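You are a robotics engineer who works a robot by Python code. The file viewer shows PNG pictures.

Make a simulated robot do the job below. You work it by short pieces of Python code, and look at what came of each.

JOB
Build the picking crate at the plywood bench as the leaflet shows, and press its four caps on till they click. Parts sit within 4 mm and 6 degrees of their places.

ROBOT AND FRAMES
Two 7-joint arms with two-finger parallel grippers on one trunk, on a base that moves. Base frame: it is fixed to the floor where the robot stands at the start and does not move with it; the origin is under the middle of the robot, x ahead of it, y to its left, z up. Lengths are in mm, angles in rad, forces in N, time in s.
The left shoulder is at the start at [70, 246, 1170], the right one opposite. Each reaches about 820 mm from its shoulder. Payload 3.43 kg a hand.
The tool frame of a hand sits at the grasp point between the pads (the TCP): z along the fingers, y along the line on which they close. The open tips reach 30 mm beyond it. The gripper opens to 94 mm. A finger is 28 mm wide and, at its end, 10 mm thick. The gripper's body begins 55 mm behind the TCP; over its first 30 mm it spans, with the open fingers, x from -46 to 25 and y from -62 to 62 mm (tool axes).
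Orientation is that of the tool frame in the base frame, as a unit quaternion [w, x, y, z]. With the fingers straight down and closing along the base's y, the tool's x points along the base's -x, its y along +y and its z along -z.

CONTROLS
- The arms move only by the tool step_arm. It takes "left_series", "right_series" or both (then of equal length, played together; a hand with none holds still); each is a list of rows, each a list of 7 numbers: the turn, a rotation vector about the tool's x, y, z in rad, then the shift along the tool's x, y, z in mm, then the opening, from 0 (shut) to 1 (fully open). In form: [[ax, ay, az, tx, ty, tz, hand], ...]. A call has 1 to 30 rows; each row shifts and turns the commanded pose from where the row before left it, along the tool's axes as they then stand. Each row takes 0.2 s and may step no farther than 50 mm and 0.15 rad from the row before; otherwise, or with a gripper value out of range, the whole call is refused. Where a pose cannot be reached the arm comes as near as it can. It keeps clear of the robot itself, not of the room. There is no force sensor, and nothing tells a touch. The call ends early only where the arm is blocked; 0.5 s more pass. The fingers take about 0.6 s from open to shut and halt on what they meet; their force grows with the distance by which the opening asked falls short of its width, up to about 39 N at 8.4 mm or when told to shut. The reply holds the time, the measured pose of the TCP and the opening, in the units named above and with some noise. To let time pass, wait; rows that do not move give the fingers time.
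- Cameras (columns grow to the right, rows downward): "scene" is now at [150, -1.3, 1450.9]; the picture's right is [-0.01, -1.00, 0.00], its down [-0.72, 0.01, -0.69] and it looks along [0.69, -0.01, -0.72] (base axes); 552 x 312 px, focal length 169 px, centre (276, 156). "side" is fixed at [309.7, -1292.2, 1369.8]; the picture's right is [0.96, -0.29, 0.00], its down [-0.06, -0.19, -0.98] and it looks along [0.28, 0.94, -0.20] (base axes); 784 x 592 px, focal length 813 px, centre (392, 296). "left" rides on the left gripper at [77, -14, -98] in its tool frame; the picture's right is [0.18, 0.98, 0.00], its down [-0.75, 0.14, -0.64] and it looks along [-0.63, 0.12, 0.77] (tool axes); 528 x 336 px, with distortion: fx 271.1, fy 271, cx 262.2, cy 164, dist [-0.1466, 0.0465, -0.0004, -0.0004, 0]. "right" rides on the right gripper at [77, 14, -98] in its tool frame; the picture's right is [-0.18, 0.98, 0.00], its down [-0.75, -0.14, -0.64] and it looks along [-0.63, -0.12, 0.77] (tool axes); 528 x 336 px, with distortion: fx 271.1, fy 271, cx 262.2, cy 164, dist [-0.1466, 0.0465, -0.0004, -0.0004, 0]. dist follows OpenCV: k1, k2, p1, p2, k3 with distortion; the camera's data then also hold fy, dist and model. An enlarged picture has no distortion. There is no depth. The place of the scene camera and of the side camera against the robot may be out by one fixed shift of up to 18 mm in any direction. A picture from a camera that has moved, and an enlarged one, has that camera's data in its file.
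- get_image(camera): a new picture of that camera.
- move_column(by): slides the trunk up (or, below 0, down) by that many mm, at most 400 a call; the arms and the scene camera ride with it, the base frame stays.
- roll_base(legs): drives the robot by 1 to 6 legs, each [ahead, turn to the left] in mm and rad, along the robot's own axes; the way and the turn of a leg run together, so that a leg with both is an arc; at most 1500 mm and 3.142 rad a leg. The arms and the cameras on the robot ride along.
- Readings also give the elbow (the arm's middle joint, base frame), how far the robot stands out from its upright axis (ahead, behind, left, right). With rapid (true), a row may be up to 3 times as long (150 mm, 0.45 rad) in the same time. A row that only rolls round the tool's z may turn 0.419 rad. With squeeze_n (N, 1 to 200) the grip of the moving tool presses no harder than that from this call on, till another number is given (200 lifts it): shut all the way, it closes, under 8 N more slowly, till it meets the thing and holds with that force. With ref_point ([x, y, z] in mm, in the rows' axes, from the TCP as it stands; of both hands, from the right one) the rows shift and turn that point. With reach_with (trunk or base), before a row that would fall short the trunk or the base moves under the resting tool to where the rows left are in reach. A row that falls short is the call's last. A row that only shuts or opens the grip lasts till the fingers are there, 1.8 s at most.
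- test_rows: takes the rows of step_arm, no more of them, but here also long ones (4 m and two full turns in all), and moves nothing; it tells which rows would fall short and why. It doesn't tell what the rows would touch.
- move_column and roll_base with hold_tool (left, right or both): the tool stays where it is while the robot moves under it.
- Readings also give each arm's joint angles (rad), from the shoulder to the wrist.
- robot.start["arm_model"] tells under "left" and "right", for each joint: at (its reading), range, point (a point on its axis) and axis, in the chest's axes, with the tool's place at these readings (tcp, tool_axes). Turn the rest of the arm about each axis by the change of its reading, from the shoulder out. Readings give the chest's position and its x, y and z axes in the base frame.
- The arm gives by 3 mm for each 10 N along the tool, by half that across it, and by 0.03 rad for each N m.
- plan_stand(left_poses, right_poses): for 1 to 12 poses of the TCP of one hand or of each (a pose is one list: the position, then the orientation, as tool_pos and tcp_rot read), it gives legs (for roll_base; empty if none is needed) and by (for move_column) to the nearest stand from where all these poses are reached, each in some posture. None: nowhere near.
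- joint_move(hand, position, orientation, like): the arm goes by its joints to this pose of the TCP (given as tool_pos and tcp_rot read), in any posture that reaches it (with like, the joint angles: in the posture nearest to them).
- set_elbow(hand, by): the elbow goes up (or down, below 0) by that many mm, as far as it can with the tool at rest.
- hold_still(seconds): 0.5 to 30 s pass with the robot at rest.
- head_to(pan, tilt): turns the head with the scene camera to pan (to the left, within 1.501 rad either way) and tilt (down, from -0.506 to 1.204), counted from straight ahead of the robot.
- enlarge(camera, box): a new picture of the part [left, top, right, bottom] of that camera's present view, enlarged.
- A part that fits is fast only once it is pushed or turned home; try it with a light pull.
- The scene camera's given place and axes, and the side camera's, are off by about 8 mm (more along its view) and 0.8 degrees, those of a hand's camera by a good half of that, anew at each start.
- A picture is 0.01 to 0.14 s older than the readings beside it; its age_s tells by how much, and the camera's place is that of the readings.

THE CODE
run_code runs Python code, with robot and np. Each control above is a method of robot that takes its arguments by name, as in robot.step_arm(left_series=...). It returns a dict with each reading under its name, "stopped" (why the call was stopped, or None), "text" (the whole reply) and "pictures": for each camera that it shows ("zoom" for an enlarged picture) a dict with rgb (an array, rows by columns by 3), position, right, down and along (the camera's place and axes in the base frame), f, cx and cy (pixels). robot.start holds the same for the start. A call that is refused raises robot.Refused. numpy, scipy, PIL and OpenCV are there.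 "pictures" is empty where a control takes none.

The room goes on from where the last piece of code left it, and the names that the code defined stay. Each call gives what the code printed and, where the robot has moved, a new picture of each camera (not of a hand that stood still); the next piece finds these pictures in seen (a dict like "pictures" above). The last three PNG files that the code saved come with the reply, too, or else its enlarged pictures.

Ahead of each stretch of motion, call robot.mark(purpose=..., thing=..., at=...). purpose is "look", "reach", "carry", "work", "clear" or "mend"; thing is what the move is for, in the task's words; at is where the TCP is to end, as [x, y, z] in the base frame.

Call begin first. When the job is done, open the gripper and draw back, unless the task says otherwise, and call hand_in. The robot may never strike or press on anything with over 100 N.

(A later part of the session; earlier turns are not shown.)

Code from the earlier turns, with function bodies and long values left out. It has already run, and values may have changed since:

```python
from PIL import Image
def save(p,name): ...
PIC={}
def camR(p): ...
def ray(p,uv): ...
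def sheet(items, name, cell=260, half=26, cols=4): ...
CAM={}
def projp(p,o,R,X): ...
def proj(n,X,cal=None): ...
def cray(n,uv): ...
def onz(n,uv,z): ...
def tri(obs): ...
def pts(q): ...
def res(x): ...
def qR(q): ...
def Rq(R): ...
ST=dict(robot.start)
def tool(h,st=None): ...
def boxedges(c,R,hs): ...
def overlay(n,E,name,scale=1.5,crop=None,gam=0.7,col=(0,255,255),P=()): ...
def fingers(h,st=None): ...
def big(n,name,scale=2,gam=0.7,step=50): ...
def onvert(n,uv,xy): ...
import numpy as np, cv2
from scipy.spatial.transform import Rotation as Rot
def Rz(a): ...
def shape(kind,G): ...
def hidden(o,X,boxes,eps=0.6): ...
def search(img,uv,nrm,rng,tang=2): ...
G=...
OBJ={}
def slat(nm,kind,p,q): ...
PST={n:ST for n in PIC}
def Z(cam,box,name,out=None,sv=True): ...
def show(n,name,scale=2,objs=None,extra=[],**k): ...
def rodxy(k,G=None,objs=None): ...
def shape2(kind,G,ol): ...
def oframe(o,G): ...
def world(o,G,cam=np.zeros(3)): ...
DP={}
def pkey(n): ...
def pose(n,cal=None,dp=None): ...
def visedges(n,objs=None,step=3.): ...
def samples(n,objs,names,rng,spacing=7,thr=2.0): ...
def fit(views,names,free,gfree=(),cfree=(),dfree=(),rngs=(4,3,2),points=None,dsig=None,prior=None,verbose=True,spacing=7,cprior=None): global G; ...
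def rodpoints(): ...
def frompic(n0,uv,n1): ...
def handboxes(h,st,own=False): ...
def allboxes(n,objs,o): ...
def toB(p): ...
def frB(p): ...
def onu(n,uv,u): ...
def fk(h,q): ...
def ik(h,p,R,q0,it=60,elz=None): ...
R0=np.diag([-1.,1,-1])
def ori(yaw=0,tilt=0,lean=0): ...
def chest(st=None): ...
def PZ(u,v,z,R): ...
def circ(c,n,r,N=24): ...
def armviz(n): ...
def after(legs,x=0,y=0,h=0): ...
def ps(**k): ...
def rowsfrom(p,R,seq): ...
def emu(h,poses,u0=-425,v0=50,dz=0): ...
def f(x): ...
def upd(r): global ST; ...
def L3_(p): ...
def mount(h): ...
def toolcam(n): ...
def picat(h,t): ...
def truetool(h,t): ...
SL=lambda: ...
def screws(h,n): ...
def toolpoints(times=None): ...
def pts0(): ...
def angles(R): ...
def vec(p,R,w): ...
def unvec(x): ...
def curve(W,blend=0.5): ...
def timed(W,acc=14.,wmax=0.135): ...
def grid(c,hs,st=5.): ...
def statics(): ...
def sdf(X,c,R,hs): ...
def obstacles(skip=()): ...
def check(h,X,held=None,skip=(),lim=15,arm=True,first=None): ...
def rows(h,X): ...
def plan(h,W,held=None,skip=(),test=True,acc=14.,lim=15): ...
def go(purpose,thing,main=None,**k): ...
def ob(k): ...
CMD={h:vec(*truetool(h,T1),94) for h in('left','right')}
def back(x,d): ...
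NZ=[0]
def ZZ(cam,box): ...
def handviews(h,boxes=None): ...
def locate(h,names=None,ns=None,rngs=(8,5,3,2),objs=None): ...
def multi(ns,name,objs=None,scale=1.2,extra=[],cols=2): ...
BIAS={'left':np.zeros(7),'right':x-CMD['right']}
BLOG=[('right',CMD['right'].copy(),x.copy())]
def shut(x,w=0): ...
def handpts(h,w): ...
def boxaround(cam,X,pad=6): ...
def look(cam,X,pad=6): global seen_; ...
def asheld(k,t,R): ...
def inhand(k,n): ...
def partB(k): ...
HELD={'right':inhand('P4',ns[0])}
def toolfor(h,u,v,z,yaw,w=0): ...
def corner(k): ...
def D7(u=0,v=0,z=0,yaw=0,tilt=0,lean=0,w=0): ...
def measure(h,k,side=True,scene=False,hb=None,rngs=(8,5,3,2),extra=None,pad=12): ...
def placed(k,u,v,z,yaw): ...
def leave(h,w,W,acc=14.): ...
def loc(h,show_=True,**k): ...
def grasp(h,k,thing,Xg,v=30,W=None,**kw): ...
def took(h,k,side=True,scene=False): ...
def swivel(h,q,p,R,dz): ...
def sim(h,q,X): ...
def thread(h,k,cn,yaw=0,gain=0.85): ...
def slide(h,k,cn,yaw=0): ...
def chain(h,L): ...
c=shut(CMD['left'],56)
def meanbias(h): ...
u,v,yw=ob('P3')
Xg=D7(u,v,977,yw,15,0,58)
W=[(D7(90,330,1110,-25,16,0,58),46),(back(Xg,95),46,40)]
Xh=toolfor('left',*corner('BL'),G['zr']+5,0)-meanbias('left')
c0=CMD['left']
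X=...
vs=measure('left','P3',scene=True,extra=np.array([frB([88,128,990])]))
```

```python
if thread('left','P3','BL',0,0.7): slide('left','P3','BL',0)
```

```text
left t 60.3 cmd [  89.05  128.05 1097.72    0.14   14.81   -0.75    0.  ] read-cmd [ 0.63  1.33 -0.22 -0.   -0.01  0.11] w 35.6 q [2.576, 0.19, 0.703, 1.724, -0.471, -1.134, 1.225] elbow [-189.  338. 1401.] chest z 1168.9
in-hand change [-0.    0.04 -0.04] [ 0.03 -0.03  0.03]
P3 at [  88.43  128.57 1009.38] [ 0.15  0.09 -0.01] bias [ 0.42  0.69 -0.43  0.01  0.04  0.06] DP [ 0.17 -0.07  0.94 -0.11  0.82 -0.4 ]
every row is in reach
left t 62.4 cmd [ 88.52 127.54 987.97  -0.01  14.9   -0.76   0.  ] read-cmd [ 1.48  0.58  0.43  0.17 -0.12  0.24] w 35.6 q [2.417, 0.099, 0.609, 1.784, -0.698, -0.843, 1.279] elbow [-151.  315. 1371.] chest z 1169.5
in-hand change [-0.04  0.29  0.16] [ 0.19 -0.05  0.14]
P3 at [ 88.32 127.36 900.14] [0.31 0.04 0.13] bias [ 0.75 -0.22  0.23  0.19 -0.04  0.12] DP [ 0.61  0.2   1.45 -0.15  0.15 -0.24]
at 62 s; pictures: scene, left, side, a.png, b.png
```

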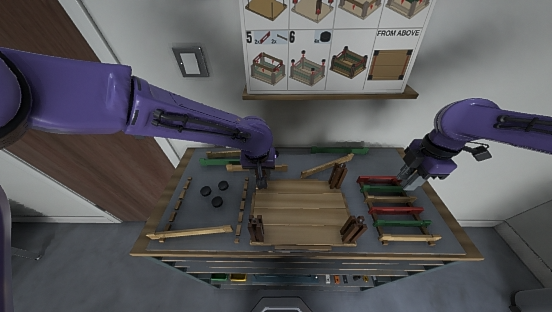

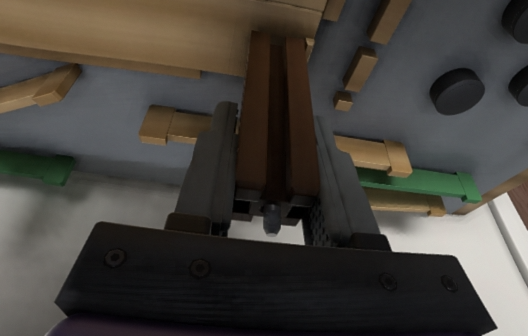

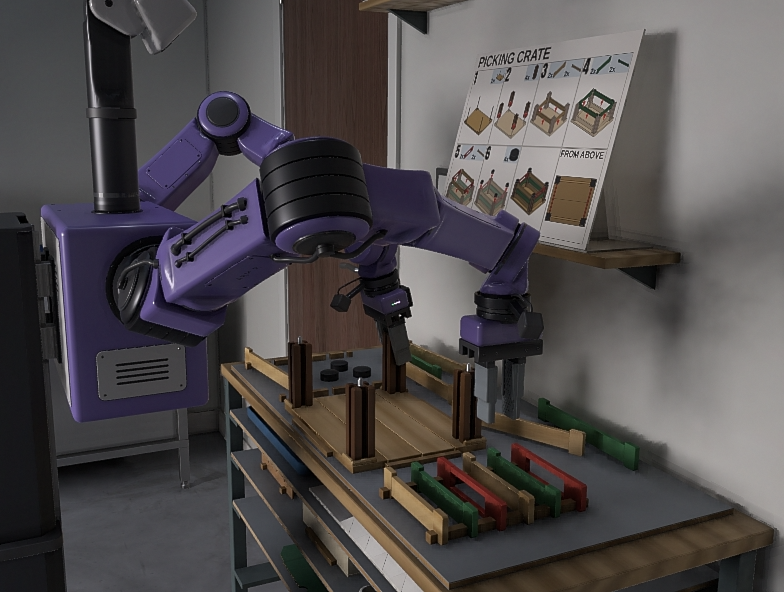

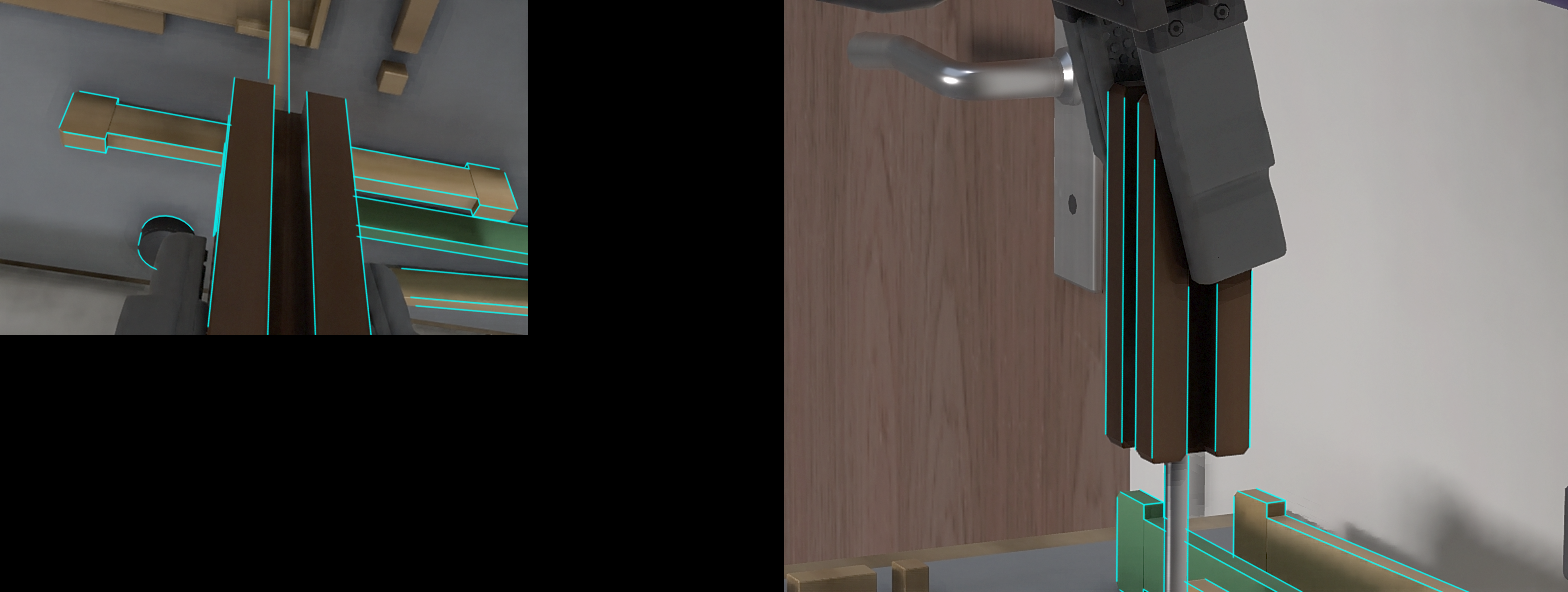

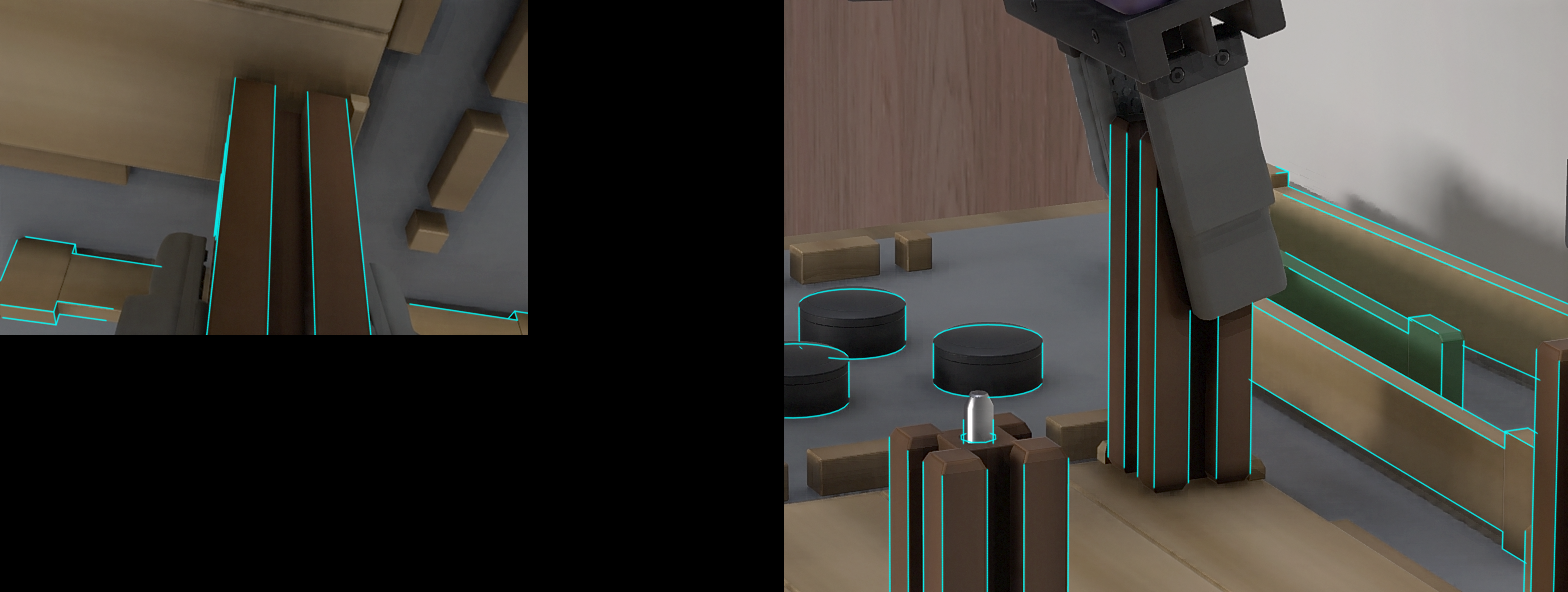

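```python
placed('P3',*corner('BL'),G['zb'],0)
c=shut(CMD['left'],56)
X=leave('left',56,[(back(c,85),40)])
r=go('clear','corner post',left=X)
BIAS['left']=meanbias('left');print(BIAS['left'])
u,v,yw=ob('L1');ZS=G['zt']+41;Xg=D7(u,v,ZS,yw-180,0,0,28)
W=[(D7(-40,290,1075,-70,3,0,34),46),(back(Xg,65),40,30)]
X=plan('left',W+[(Xg,18)],acc=10,lim=25)
print(np.array([np.r_[a[0],a[1]] for a in sim('left',ST['left_joint angles'],X)])[::3])
```

```text
left 6 rows: finger-P3 11.1@0.0, tip-P3 11.1@2.0 | ik err 0.1 q_end [ 2.59  0.18  0.69  1.84 -0.54 -1.04  1.28]
   every row is in reach
left t 64.6 cmd [  66.67  126.41 1070.11   -0.01   14.9    -0.76   56.  ] read-cmd [ 2.71  0.28  0.19  0.17 -0.12  0.24] w 55.7 q [2.583, 0.19, 0.693, 1.827, -0.545, -1.042, 1.276] elbow [-190.  338. 1400.] chest z 1170.8
[ 0.67 -0.23 -0.36 -0.09  0.07  0.02  0.  ]
left 20 rows: tip-L1 10.1@18.3, tip-mat 11.0@20.0, finger-L1 14.3@20.0 | ik err 0.0 q_end [ 2.47  1.24  0.44  2.39 -1.17 -1.43 -0.07]
   every row is in reach
[[ 2.59  0.2   0.69  1.85 -0.56 -1.03  1.27  0.06]
 [ 2.6   0.37  0.7   1.95 -0.6  -1.07  1.06  0.  ]
 [ 2.61  0.64  0.7   2.08 -0.63 -1.21  0.69  0.  ]
 [ 2.64  0.87  0.67  2.19 -0.64 -1.39  0.35  0.  ]
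 [ 2.69  1.08  0.6   2.29 -0.7  -1.57  0.09  0.  ]
 [ 2.65  1.26  0.48  2.4  -0.93 -1.6  -0.04  0.01]
 [ 2.49  1.24  0.45  2.4  -1.15 -1.45 -0.07  0.  ]]
at 65 s; pictures: scene, left, side
```

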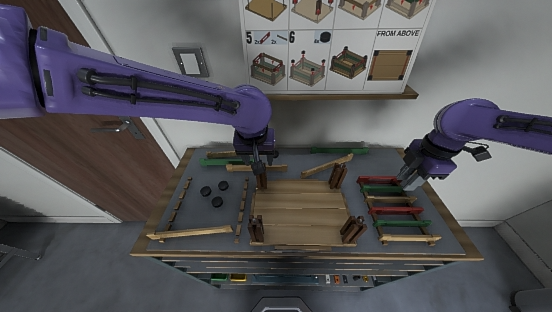

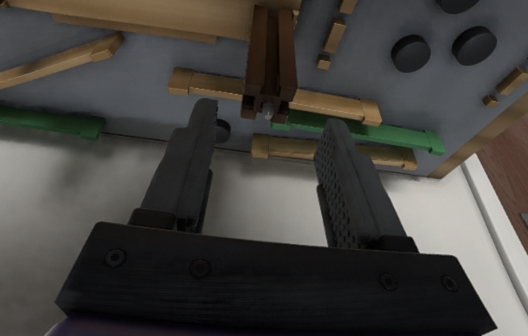

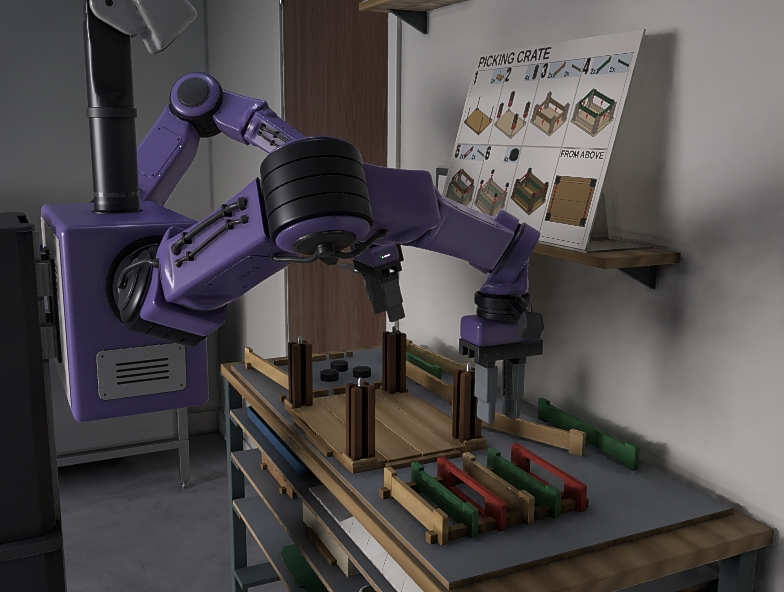

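```python
def took(h,k,side=True,scene=True):
    asheld(k,*oframe(OBJ[k],G));ns=handviews(h);vs=list(ns);dk=[pkey(ns[0])];E=world(OBJ[k],G)[0].reshape(-1,3)
    if scene: vs.append(look('scene',E,4));dk.append(pkey(vs[-1]))
    if side: vs.append(look('side',E,10))
    fit([(n,OBJ) for n in vs],list(OBJ),[OBJ[k]],dfree=dk,rngs=(8,5,3,2),dsig=[.7,.7,.7,1.5,1.5,1.5],spacing=12,verbose=False)
    HELD[h]=inhand(k,ns[0]);x=vec(*toolcam(ns[0]),0);BIAS[h]=x-CMD[h];BLOG.append((h,CMD[h].copy(),x.copy()))
    print(k,'at',*partB(k),'moved',OBJ[k]['p'][:3],'in hand',HELD[h][1],np.degrees(Rot.from_matrix(R0@HELD[h][2]).as_euler('ZYX')),'bias',BIAS[h][:6])
    mosaic([vs[1],vs[3]]+vs[4:],'a.png')
def mosaic(ns,name,objs=None,extra=[]):
    sm=[overlay(n,visedges(n,objs)+list(extra),None,1) for n in ns if CAM[n]!='side'];bg=[overlay(n,visedges(n,objs)+list(extra),None,1) for n in ns if CAM[n]=='side']
    H=max(sum(i.shape[0] for i in sm),sum(i.shape[0] for i in bg));S=np.zeros((H,(552 if sm else 0)+(784 if bg else 0),3),np.uint8);y=0
    for i in sm: S[y:y+i.shape[0],:i.shape[1]]=i;y+=i.shape[0]
    y=0
    for i in bg: S[y:y+592,-784:]=i;y+=592
    Image.fromarray(S).save(name)
loc('left',show_=False);BIAS['left']=meanbias('left')
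grasp('left','L1','plain long slat',Xg,18,W)
```

```text
left DP [ 0.91 -0.26  1.65  0.58 -0.55  1.05] true-cmd [2.79 0.49 0.26 0.23 0.   0.17]
left t 69.5 cmd [-82.12 326.44 929.35 -84.17  -0.07  -0.03   0.  ] read-cmd [ 0.77 -0.6  -0.55 -0.36 -0.27  0.15] w 7.0 q [2.468, 1.227, 0.454, 2.391, -1.154, -1.436, -0.073] elbow [-277.  569. 1240.] chest z 1170.4
L1 at [-81.62 326.35 888.27] [95.75  0.06  0.7 ] moved [0.13 0.29 0.24] in hand [ 0.79  1.93 41.83] [-179.85    0.31    0.65] bias [-1.28 -1.24  0.74 -0.23 -0.18  0.08]
at 70 s; pictures: scene, left, side, a.png
```

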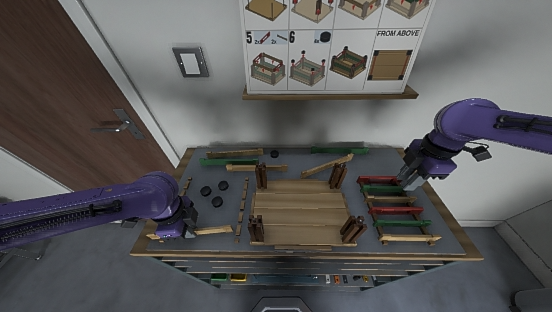

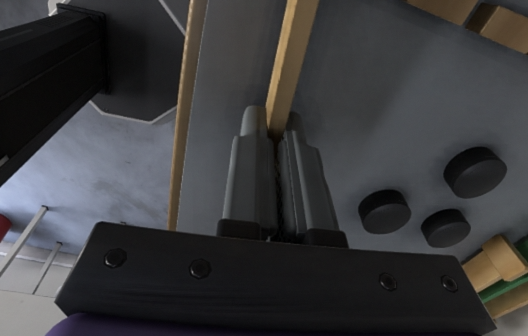

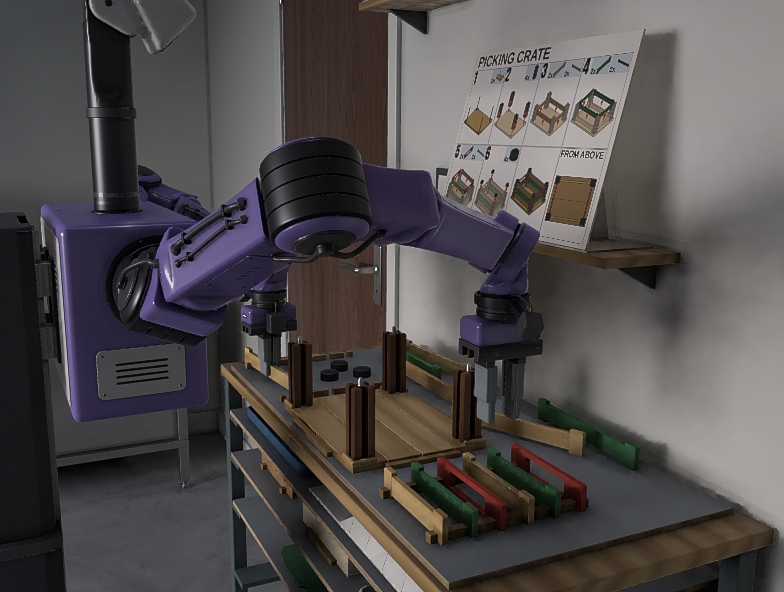

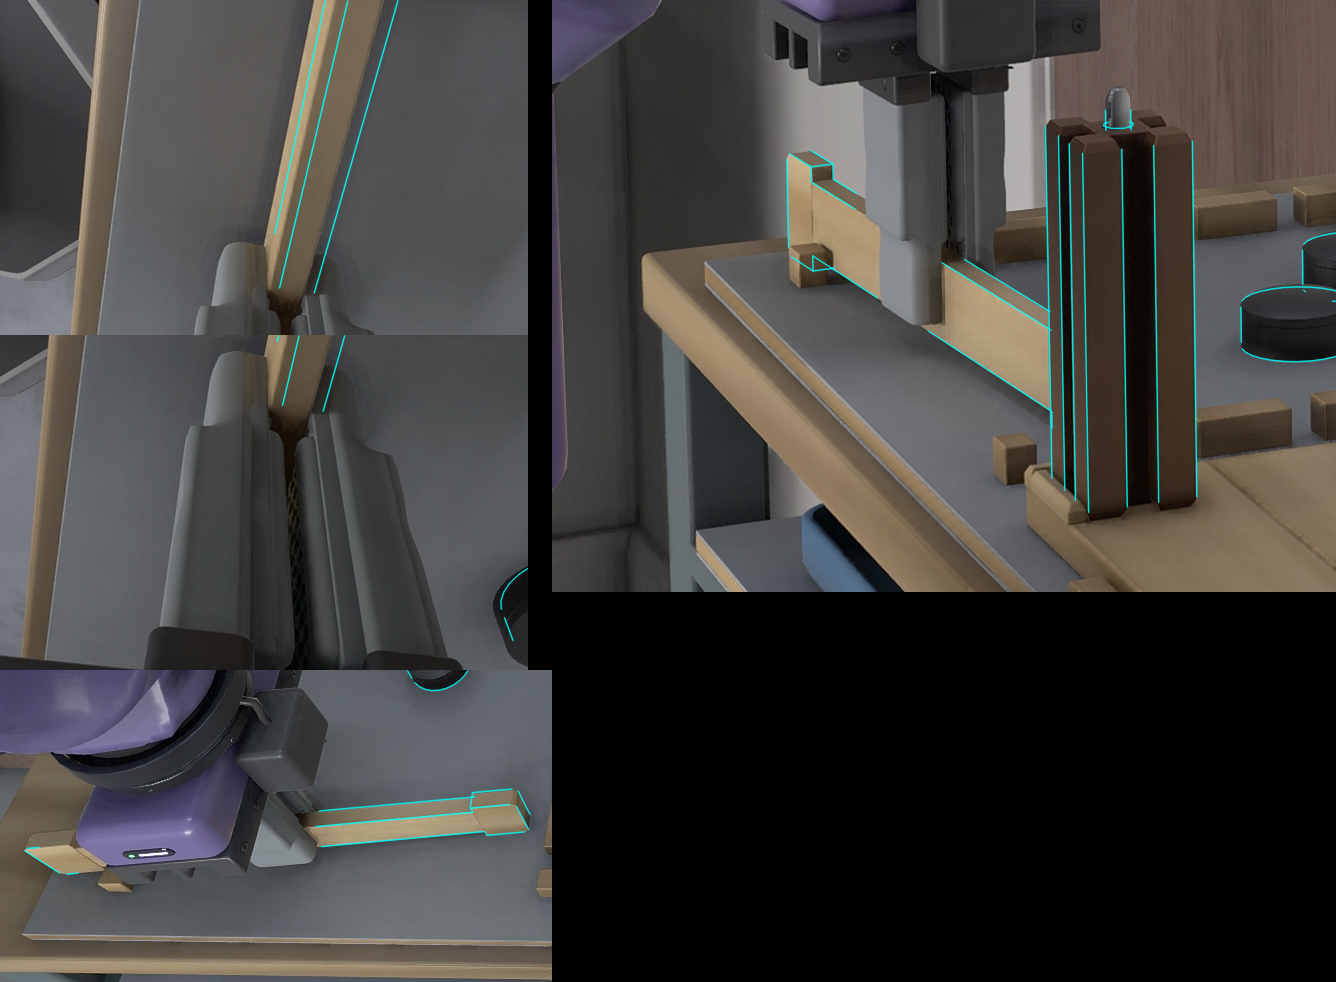

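```python
def full(cam):
    NZ[0]+=1;n='z%d'%NZ[0];PIC[n]=robot.get_image(camera=cam)['pictures'][cam];CAM[n]=cam;PST[n]=ST;return n
def handviews(h,boxes=None):
    return [ZZ(h,b) for b in (boxes or [[0,0,220,150],[165,0,365,150],[310,0,528,150],[170,100,360,235],[0,110,200,240],[330,110,528,250]])]
DS=[.7,.7,.7,1.5,1.5,1.5]
def sense(h,k,side=True,scene=True,extra=None,pad=10,name='a.png',sidesplit=False):
    nf=full(h);key=pkey(nf);DP.pop(key,None);ns=handviews(h);E=world(OBJ[k],G,frB([-400,0,1400]))[0].reshape(-1,3)
    if extra is not None: E=np.vstack([E,extra])
    fx=[];dk=[key]
    if scene: fx.append(look('scene',E,4));dk.append(pkey(fx[-1]))
    if side: fx.append(look('side',E,pad))
    fit([(n,OBJ) for n in [nf]+fx],list(OBJ),[OBJ[k]],dfree=dk,rngs=(8,5),dsig=[1.2,1.2,1.2,2.5,2.5,2.5],spacing=8,verbose=False)
    fit([(n,OBJ) for n in ns+fx],list(OBJ),[OBJ[k]],dfree=dk,rngs=(5,3,2),dsig=DS,spacing=12,verbose=False)
    H2=inhand(k,ns[0]);x=vec(*toolcam(ns[0]),CMD[h][6]);BIAS[h]=x-CMD[h];BLOG.append((h,CMD[h].copy(),x.copy()));HELD[h]=H2
    print(k,'at',*partB(k),'moved',OBJ[k]['p'][:3],'| in hand',H2[1],np.degrees(Rot.from_matrix(R0@H2[2]).as_euler('ZYX')),'| bias',BIAS[h][:6],'DP',DP[key])
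    mosaic([nf,ns[1]]+fx,name);return [nf]+ns+fx
def took(h,k,**kw): asheld(k,*oframe(OBJ[k],G));return sense(h,k,**kw)
def measure(h,k,**kw):
    p,R=unvec(CMD[h]+meanbias(h));p1,R1=tool(h);p=(p+p1)/2;_,t,Ro=HELD[h];asheld(k,p+R1@t,R1@Ro);return sense(h,k,**kw)
BLOG.pop();vs=took('left','L1')
```

```text
L1 at [-81.89 325.85 888.48] [95.73  0.11  0.75] moved [-0.47  0.32  0.21] | in hand [-0.53 -0.33 41.33] [-179.94    0.4     0.72] | bias [ 0.55 -0.25  0.46 -0.16 -0.23  0.06] DP [ 1.98 -0.55 -0.09  0.75  1.13 -0.61]
at 70 s; pictures: a.png
```

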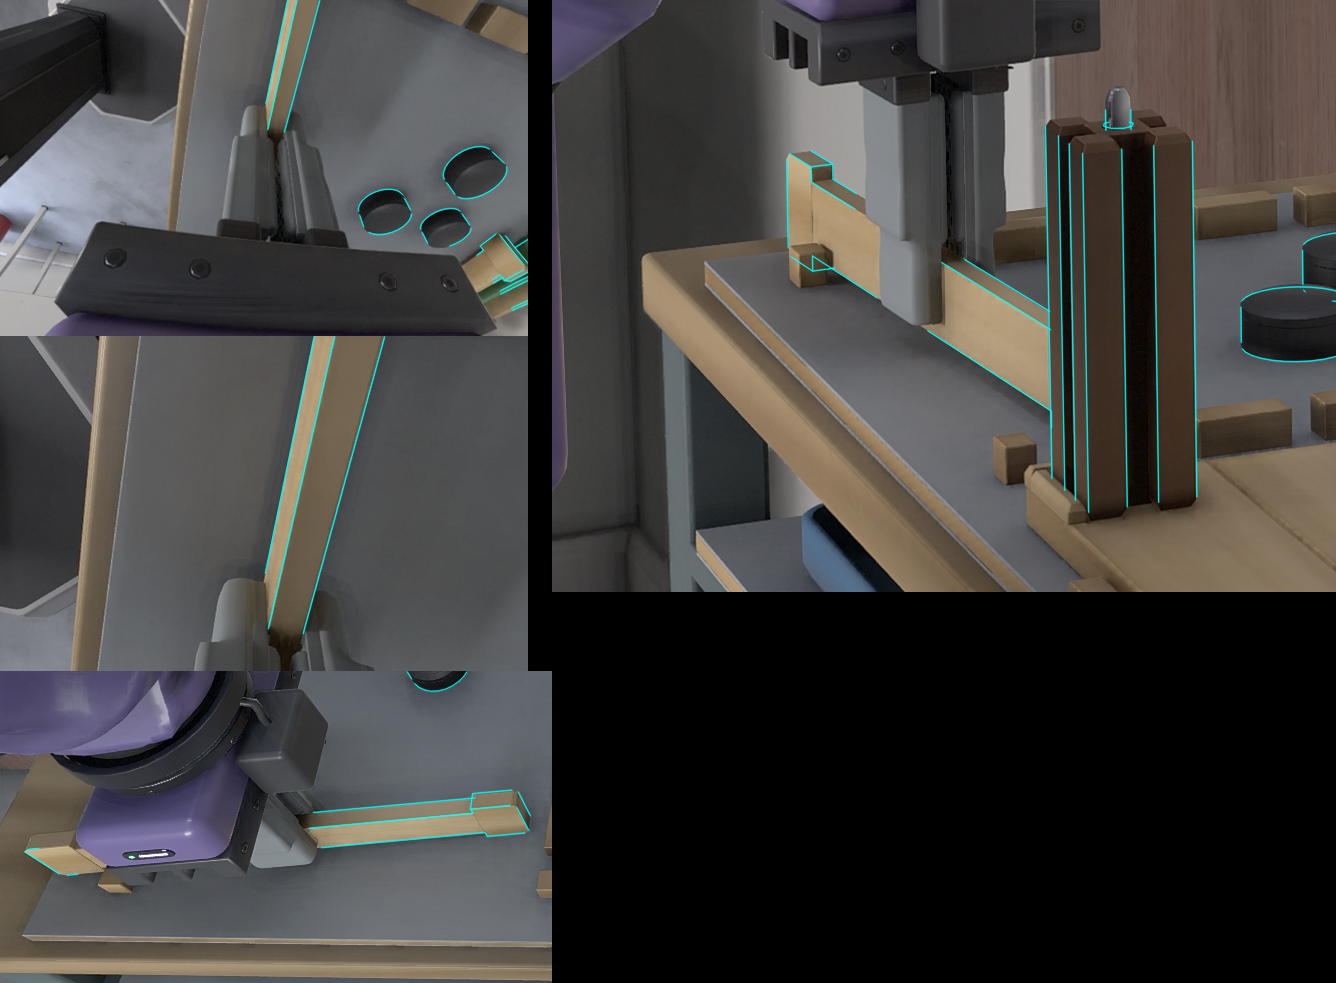

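```python
def level(h):
    """the pads fix a slat's roll: take that out of the estimate"""
    k,t,R=HELD[h];cpt=t+R@[0,0,18];x=R[:,0];y=np.array([0,np.sign(R[1,1]),0.]);y=y-x*(x@y);y/=np.linalg.norm(y);R2=np.stack([x,y,np.cross(x,y)],1)
    HELD[h]=(k,cpt-R2@[0,0,18],R2)
ZP=G['zb']+G['Hp']
SIDE=dict(front=(-G['a']/2,0),back=(G['a']/2,0),left=(0,G['b']/2),right=(0,-G['b']/2))
level('left');c0=CMD['left']
Xh=toolfor('left',*SIDE['front'],ZP+5,90)-meanbias('left');print(Xh)
X=plan('left',[(np.r_[c0[:2],Xh[2]+30,c0[3:]],46,70),(Xh+D7(z=26),46,30),(Xh,10)],held=HELD['left'],skip=['L1'],acc=11,lim=20)
```

```text
[ -88.74    0.43 1055.79  -89.99   -0.45   -0.03    0.  ]
left 16 rows: held-rackpeg -4.9@0.0, held-mat -0.7@0.0, held-rods 4.8@15.3, held-P2 5.2@16.0, held-P1 5.4@16.0, tip-mat 11.3@0.0 | ik err 0.1 q_end [ 2.44  0.07  1.12  1.9  -0.4  -1.28  0.18]
   every row is in reach
at 70 s; pictures: scene, side
```

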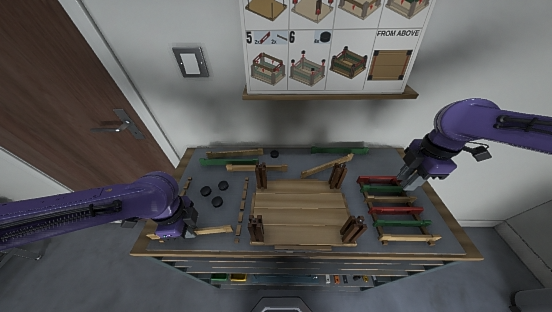

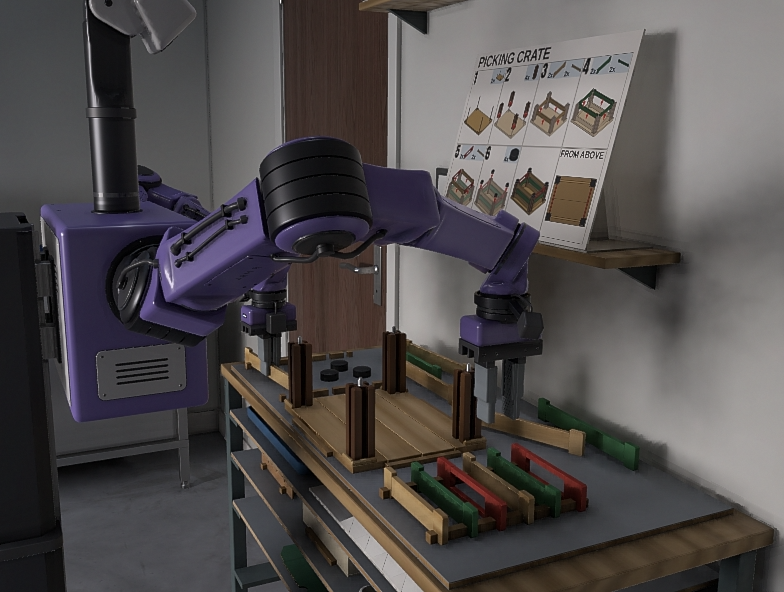

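```python
def lagged(h,X,tau=0.2):
    P=np.vstack([CMD[h],X,X[-1:],X[-1:],X[-1:]]);D=np.vstack([np.linspace(a,b,6,endpoint=False) for a,b in zip(P[:-1],P[1:])]);y=D[0].copy();out=[]
    for d in D: y=y+(d-y)*(0.2/6)/tau;out.append(y.copy())
    out=np.array(out)[5::6];out[:,6]=np.r_[X[:,6],[X[-1,6]]*3];return out
def plan(h,W,held=None,skip=(),test=True,acc=14.,lim=15):
    X=timed([(CMD[h],46)]+list(W),acc=acc);print(h,len(X),'rows:',check(h,X,held,skip,lim))
    print('   lagged, before the end:',check(h,lagged(h,X)[:-5],held,skip,lim,arm=False))
    if test and len(X)<=30: print('  ',robot.test_rows(**{h+'_series':rows(h,X)})['text'])
    return X
X=plan('left',[(np.r_[c0[:2],Xh[2]+30,c0[3:]],46,70),(Xh+D7(z=26),46,30),(Xh,10)],held=HELD['left'],skip=['L1'],acc=11,lim=20)
print(X[:,:3])
```

```text
left 16 rows: held-rackpeg -4.9@0.0, held-mat -0.7@0.0, held-rods 4.8@15.3, held-P2 5.2@16.0, held-P1 5.4@16.0, tip-mat 11.3@0.0 | ik err 0.1 q_end [ 2.44  0.07  1.12  1.9  -0.4  -1.28  0.18]
   lagged, before the end: held-rackpeg -4.9@0.0, held-mat -0.7@0.0, tip-mat 11.3@0.0, held-rods 19.2@14.0
   every row is in reach
[[ -82.12  326.44  935.69]
 [ -82.12  326.44  952.69]
 [ -82.12  326.44  980.38]
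 [ -82.12  326.42 1018.33]
 [ -82.25  320.05 1051.67]
 [ -82.58  303.75 1072.56]
 [ -83.14  276.5  1083.51]
 [ -83.94  236.86 1084.69]
 [ -84.86  191.55 1084.13]
 [ -85.78  146.23 1083.58]
 [ -86.7   100.92 1083.02]
 [ -87.55   59.08 1082.51]
 [ -88.18   27.72 1082.07]
 [ -88.58    8.18 1075.61]
 [ -88.73    0.93 1062.09]
 [ -88.74    0.43 1055.79]]
at 70 s; pictures: scene, side
```

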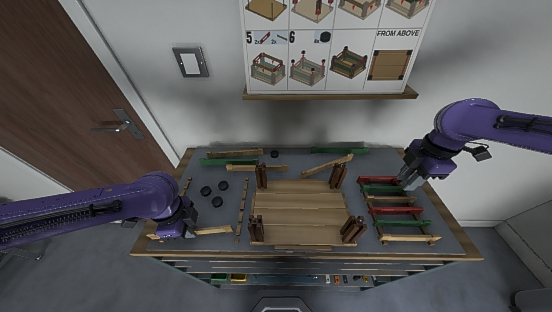

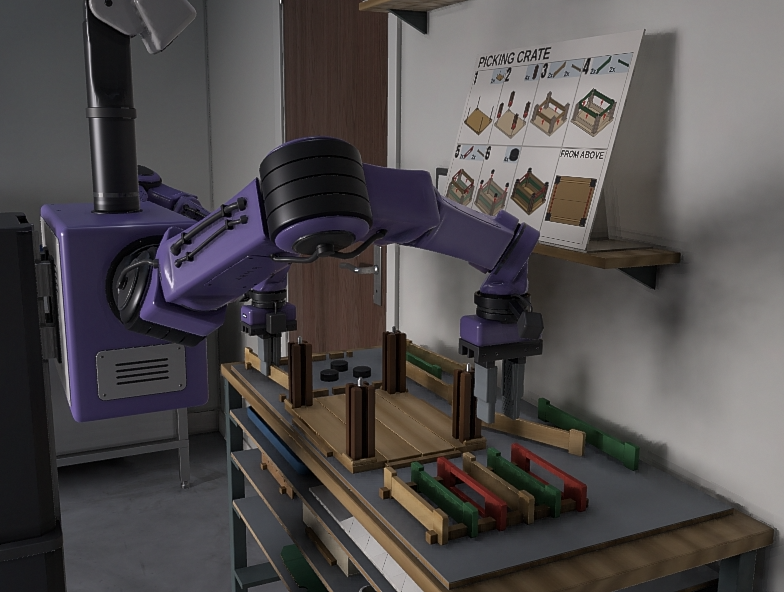

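```python
def ending(Xh): return [(Xh+D7(z=27),46,16),(Xh,8)]
X=timed([(c0,46),(np.r_[c0[:2],Xh[2]+30,c0[3:]],46,70)]+ending(Xh),acc=11);print(X[-6:,:3])
r=go('carry','plain long slat',left=X)
def ends(k):
    t,R=oframe(OBJ[k],G);L=(G['Ll'] if OBJ[k]['kind']=='long' else G['Ls'])/2;e=[toB(t+R@[s*L,0,0]) for s in(-1,1)];print('  ends',*e);return e
vs=measure('left','L1',extra=np.array([frB([-88,128,990]),frB([-88,-128,990])]));ends('L1')
```

```text
[[ -87.61   55.8  1083.3 ]
 [ -88.22   26.08 1083.02]
 [ -88.59    7.47 1081.04]
 [ -88.73    0.62 1070.05]
 [ -88.74    0.43 1061.5 ]
 [ -88.74    0.43 1055.79]]
left t 73.5 cmd [ -88.74    0.43 1055.79  -89.99   -0.45   -0.03    0.  ] read-cmd [ 0.04  1.36 -0.89  0.01 -0.11 -0.09] w 6.9 q [2.375, 0.094, 1.166, 1.897, -0.452, -1.34, 0.244] elbow [-154.  306. 1371.] chest z 1171.1
L1 at [ -88.4    -0.23 1014.45] [90.09 -0.28 -0.39] moved [-1.12  0.06  0.58] | in hand [-2.16  0.21 41.22] [-179.93    0.28   -0.19] | bias [-0.03  1.1  -0.1   0.02 -0.11 -0.17] DP [ 1.59 -0.9  -0.07  0.99  1.43 -1.08]
  ends [ -88.21 -119.45 1013.87] [ -88.59  119.   1015.03]
at 74 s; pictures: scene, left, side, a.png
```

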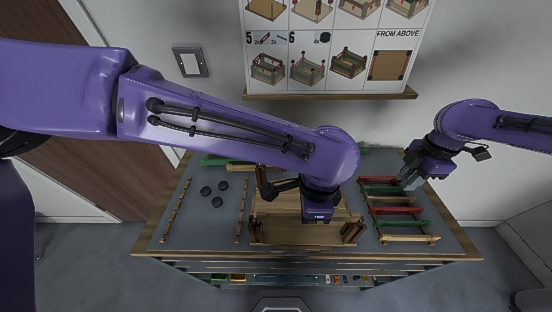

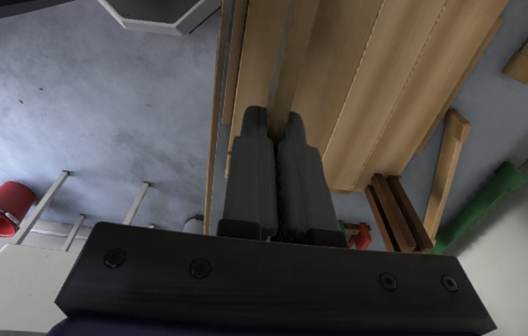

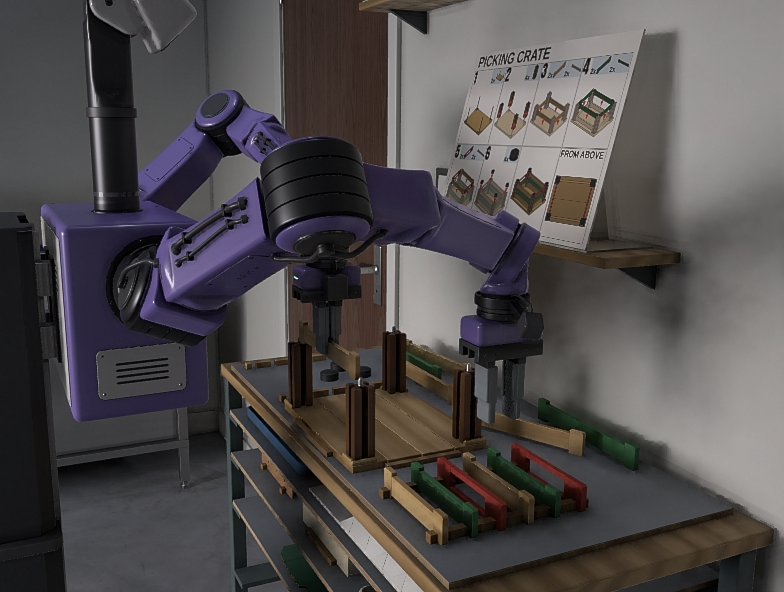

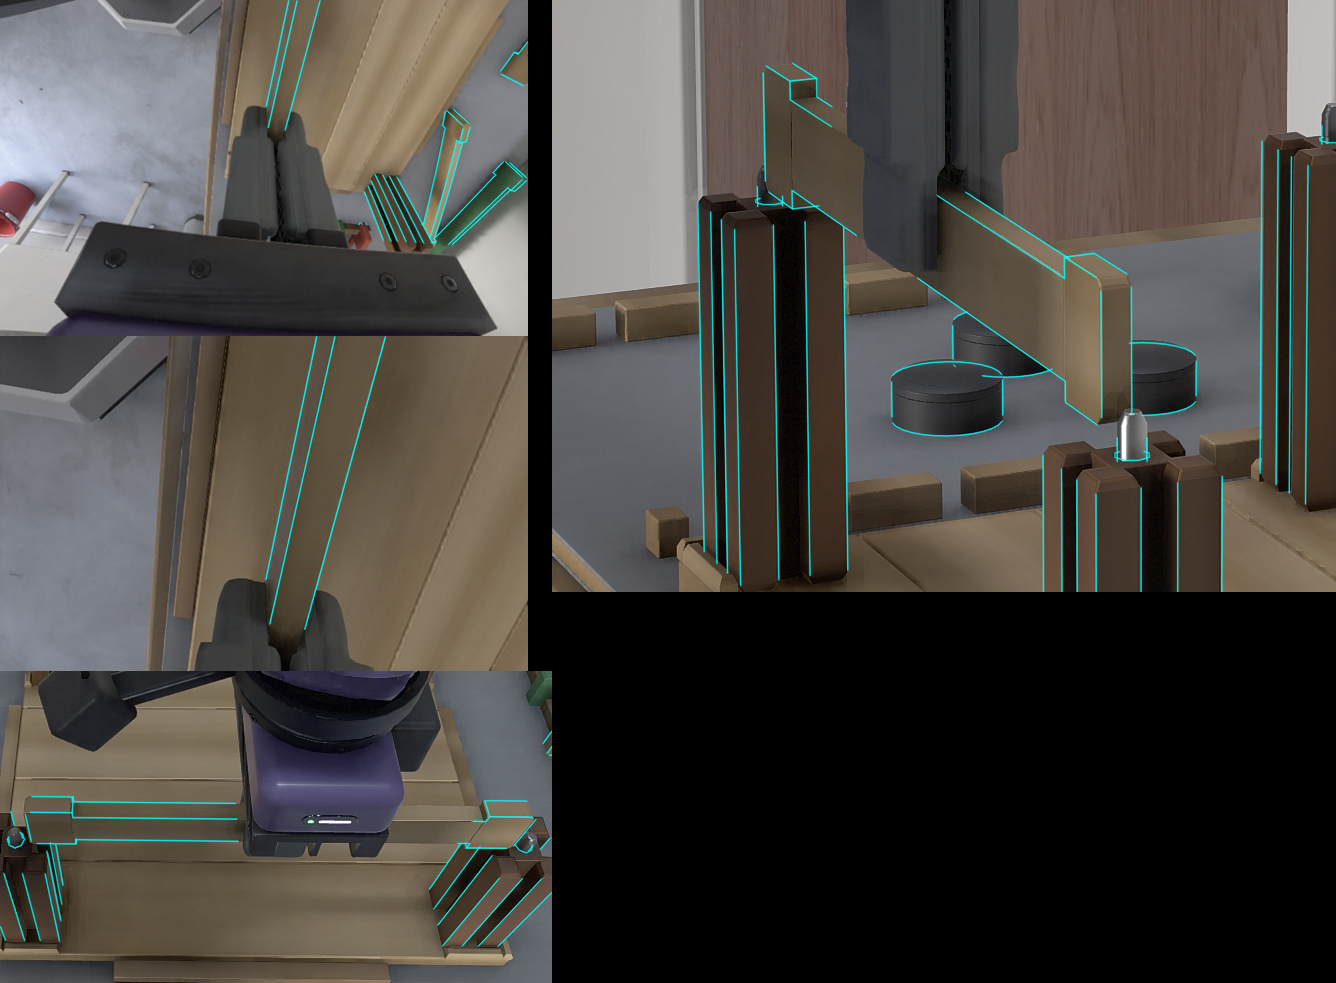

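```python
def posts_extra(sd):
    u,v=SIDE[sd];return np.array([frB([u if u else s*88,v if v else s*128,z]) for s in(-1,1) for z in(990,)])
def enter(h,k,sd,yaw,thing,gain=0.75):
    level(h);c0=CMD[h].copy();Xt=toolfor(h,*SIDE[sd],ZP-9,yaw)-BIAS[h];Xt=np.r_[c0[:2]+gain*(Xt[:2]-c0[:2]),Xt[2],c0[3:5]+gain*(Xt[3:5]-c0[3:5]),c0[5],0]
    X=np.array([np.r_[Xt[:2],c0[2]+(Xt[2]-c0[2])*f,Xt[3:]] for f in(.12,.35,.65,1)])
    go('work',thing,**{h:X});measure(h,k,extra=posts_extra(sd));e=ends(k)
    return max(e[0][2],e[1][2])<ZP-5.5
def lower(h,k,sd,yaw,thing,course):
    zb=G['zb']+course*G['He'];level(h);c0=CMD[h].copy()
    Xt=toolfor(h,*SIDE[sd],zb-0.8,yaw)-BIAS[h];Xt=np.r_[c0[:2]+0.5*(Xt[:2]-c0[:2]),Xt[2],c0[3:]]
    X=timed([(c0,46),(Xt+D7(z=8),22,3),(Xt,5)],acc=8);print(check(h,X,None,[k],lim=12),robot.test_rows(**{h+'_series':rows(h,X)})['text'])
    go('work',thing,**{h:X});measure(h,k,extra=posts_extra(sd),name='b.png');e=ends(k);print('  should be at',round(zb,1))
if enter('left','L1','front',90,'plain long slat'): lower('left','L1','front',90,'plain long slat',0)
```

```text
left t 74.8 cmd [ -88.32    0.75 1041.51  -90.06   -0.24   -0.03    0.  ] read-cmd [ 0.98  1.35  0.79  0.16  0.25 -0.13] w 6.9 q [2.358, 0.091, 1.145, 1.913, -0.494, -1.293, 0.239] elbow [-149.  303. 1366.] chest z 1171.1
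L1 at [ -87.68    1.04 1000.43] [90.1   0.11 -0.06] moved [ 1.85  0.5  -0.12] | in hand [-0.08 -0.36 40.68] [179.94   0.19   0.18] | bias [ 0.83  0.32 -0.41  0.21  0.16 -0.21] DP [ 0.85 -0.81 -0.21  0.76  1.51 -0.86]
  ends [ -87.48 -118.18 1000.66] [ -87.88  120.27 1000.19]
tip-board 10.2@8.0 | ik err 0.1 q_end [ 2.2  -0.04  1.    1.92 -0.75 -1.05  0.26] every row is in reach
left t 76.7 cmd [-88.44   0.19 940.71 -90.06  -0.24  -0.03   0.  ] read-cmd [ 0.48  1.09  1.69  0.16  0.17 -0.06] w 7.0 q [2.197, -0.023, 1.009, 1.92, -0.756, -1.063, 0.269] elbow [-118.  274. 1328.] chest z 1171.0
L1 at [-88.02   0.73 901.03] [90.06  0.04  0.25] moved [ 0.06 -0.05  0.28] | in hand [-0.56 -0.16 41.3 ] [180.     0.24   0.35] | bias [ 0.51  0.96  1.62  0.13  0.04 -0.08] DP [ 0.56 -0.31  0.05  0.35  0.31 -0.27]
  ends [ -87.88 -118.5   901.11] [-88.15 119.95 900.94]
  should be at 900.4
at 77 s; pictures: scene, left, side, a.png, b.png
```

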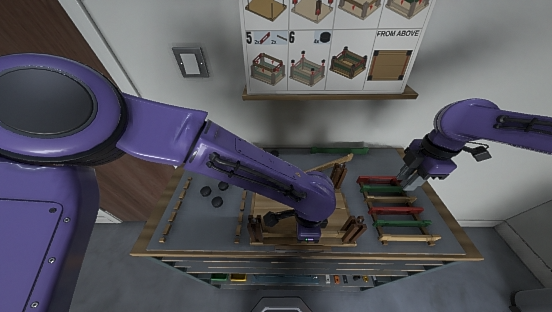

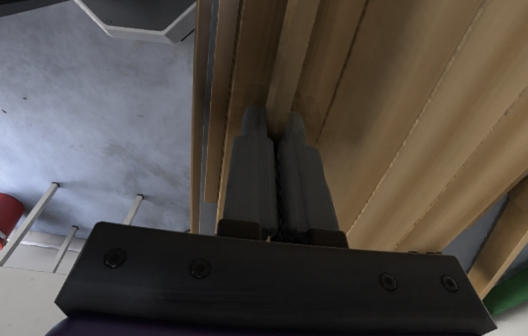

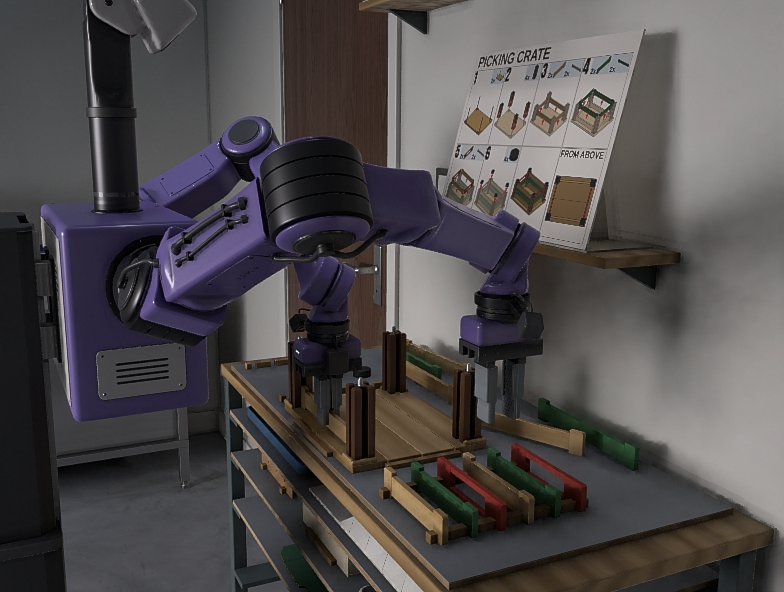

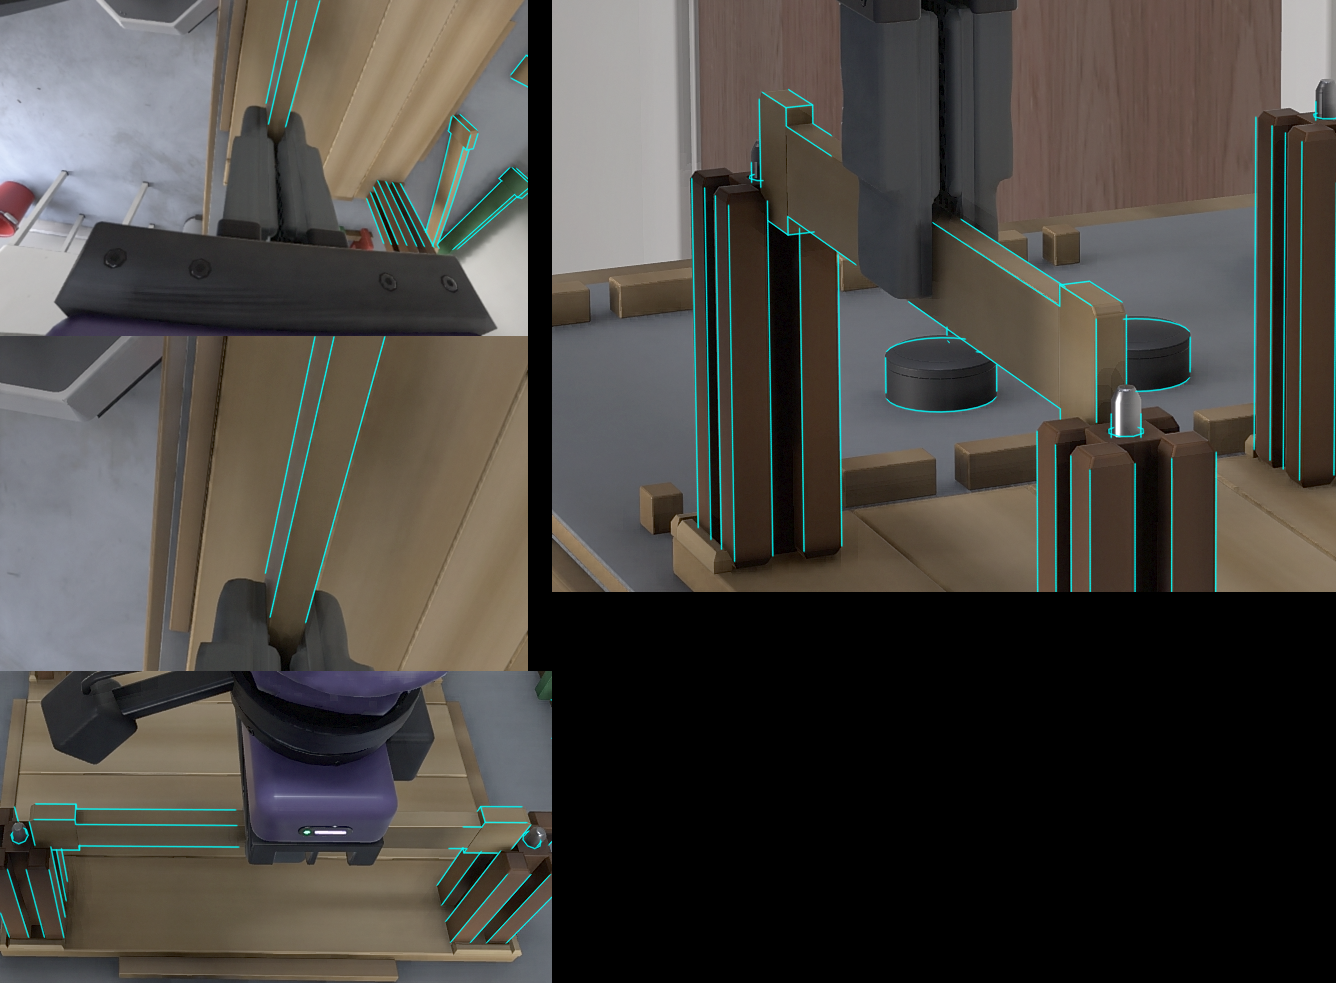

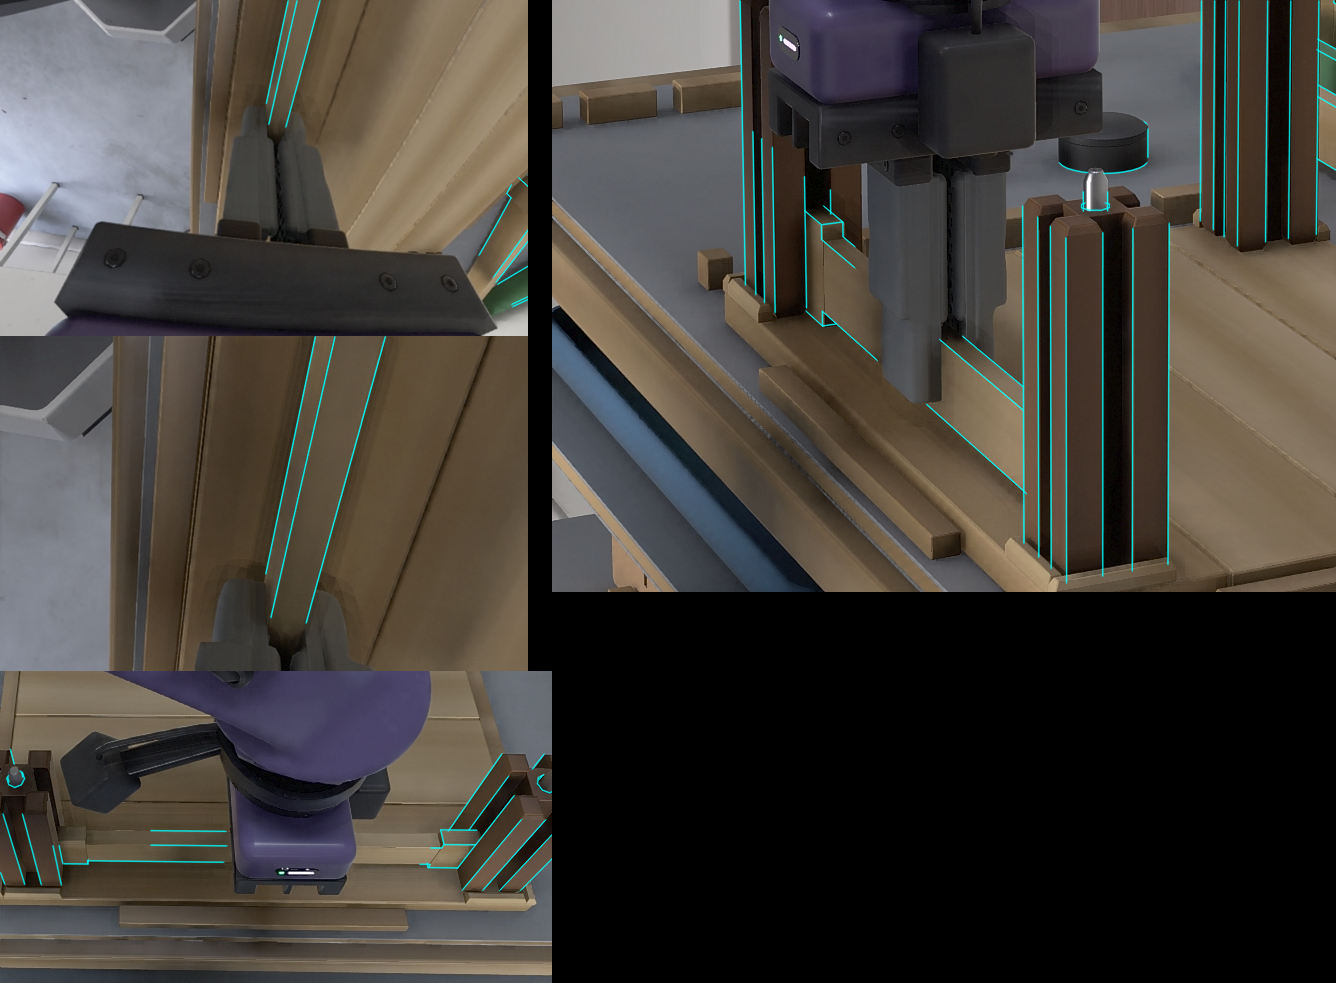

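```python
placed('L1',*SIDE['front'],G['zb'],90)
c=shut(CMD['left'],22)
X=leave('left',22,[(c+D7(z=140),40,45),(D7(60,260,1090,-90,0,0,20),46),(D7(185,290,1020,-90,0,0,20),40)],acc=12)
print(check('left',lagged('left',X)[1:],first=c,arm=False,lim=25))
```

```text
left 19 rows: tip-L1 6.7@0.0, tip-board 10.2@0.0, finger-L1 11.5@0.0 | ik err 0.0 q_end [ 1.99  0.52  0.97  1.21 -0.6  -1.64 -0.57]
   every row is in reach
tip-L1 6.7@0.0, tip-board 10.2@0.0, finger-L1 11.5@0.0, tip-mat 22.6@0.0
at 77 s; pictures: scene, side
```

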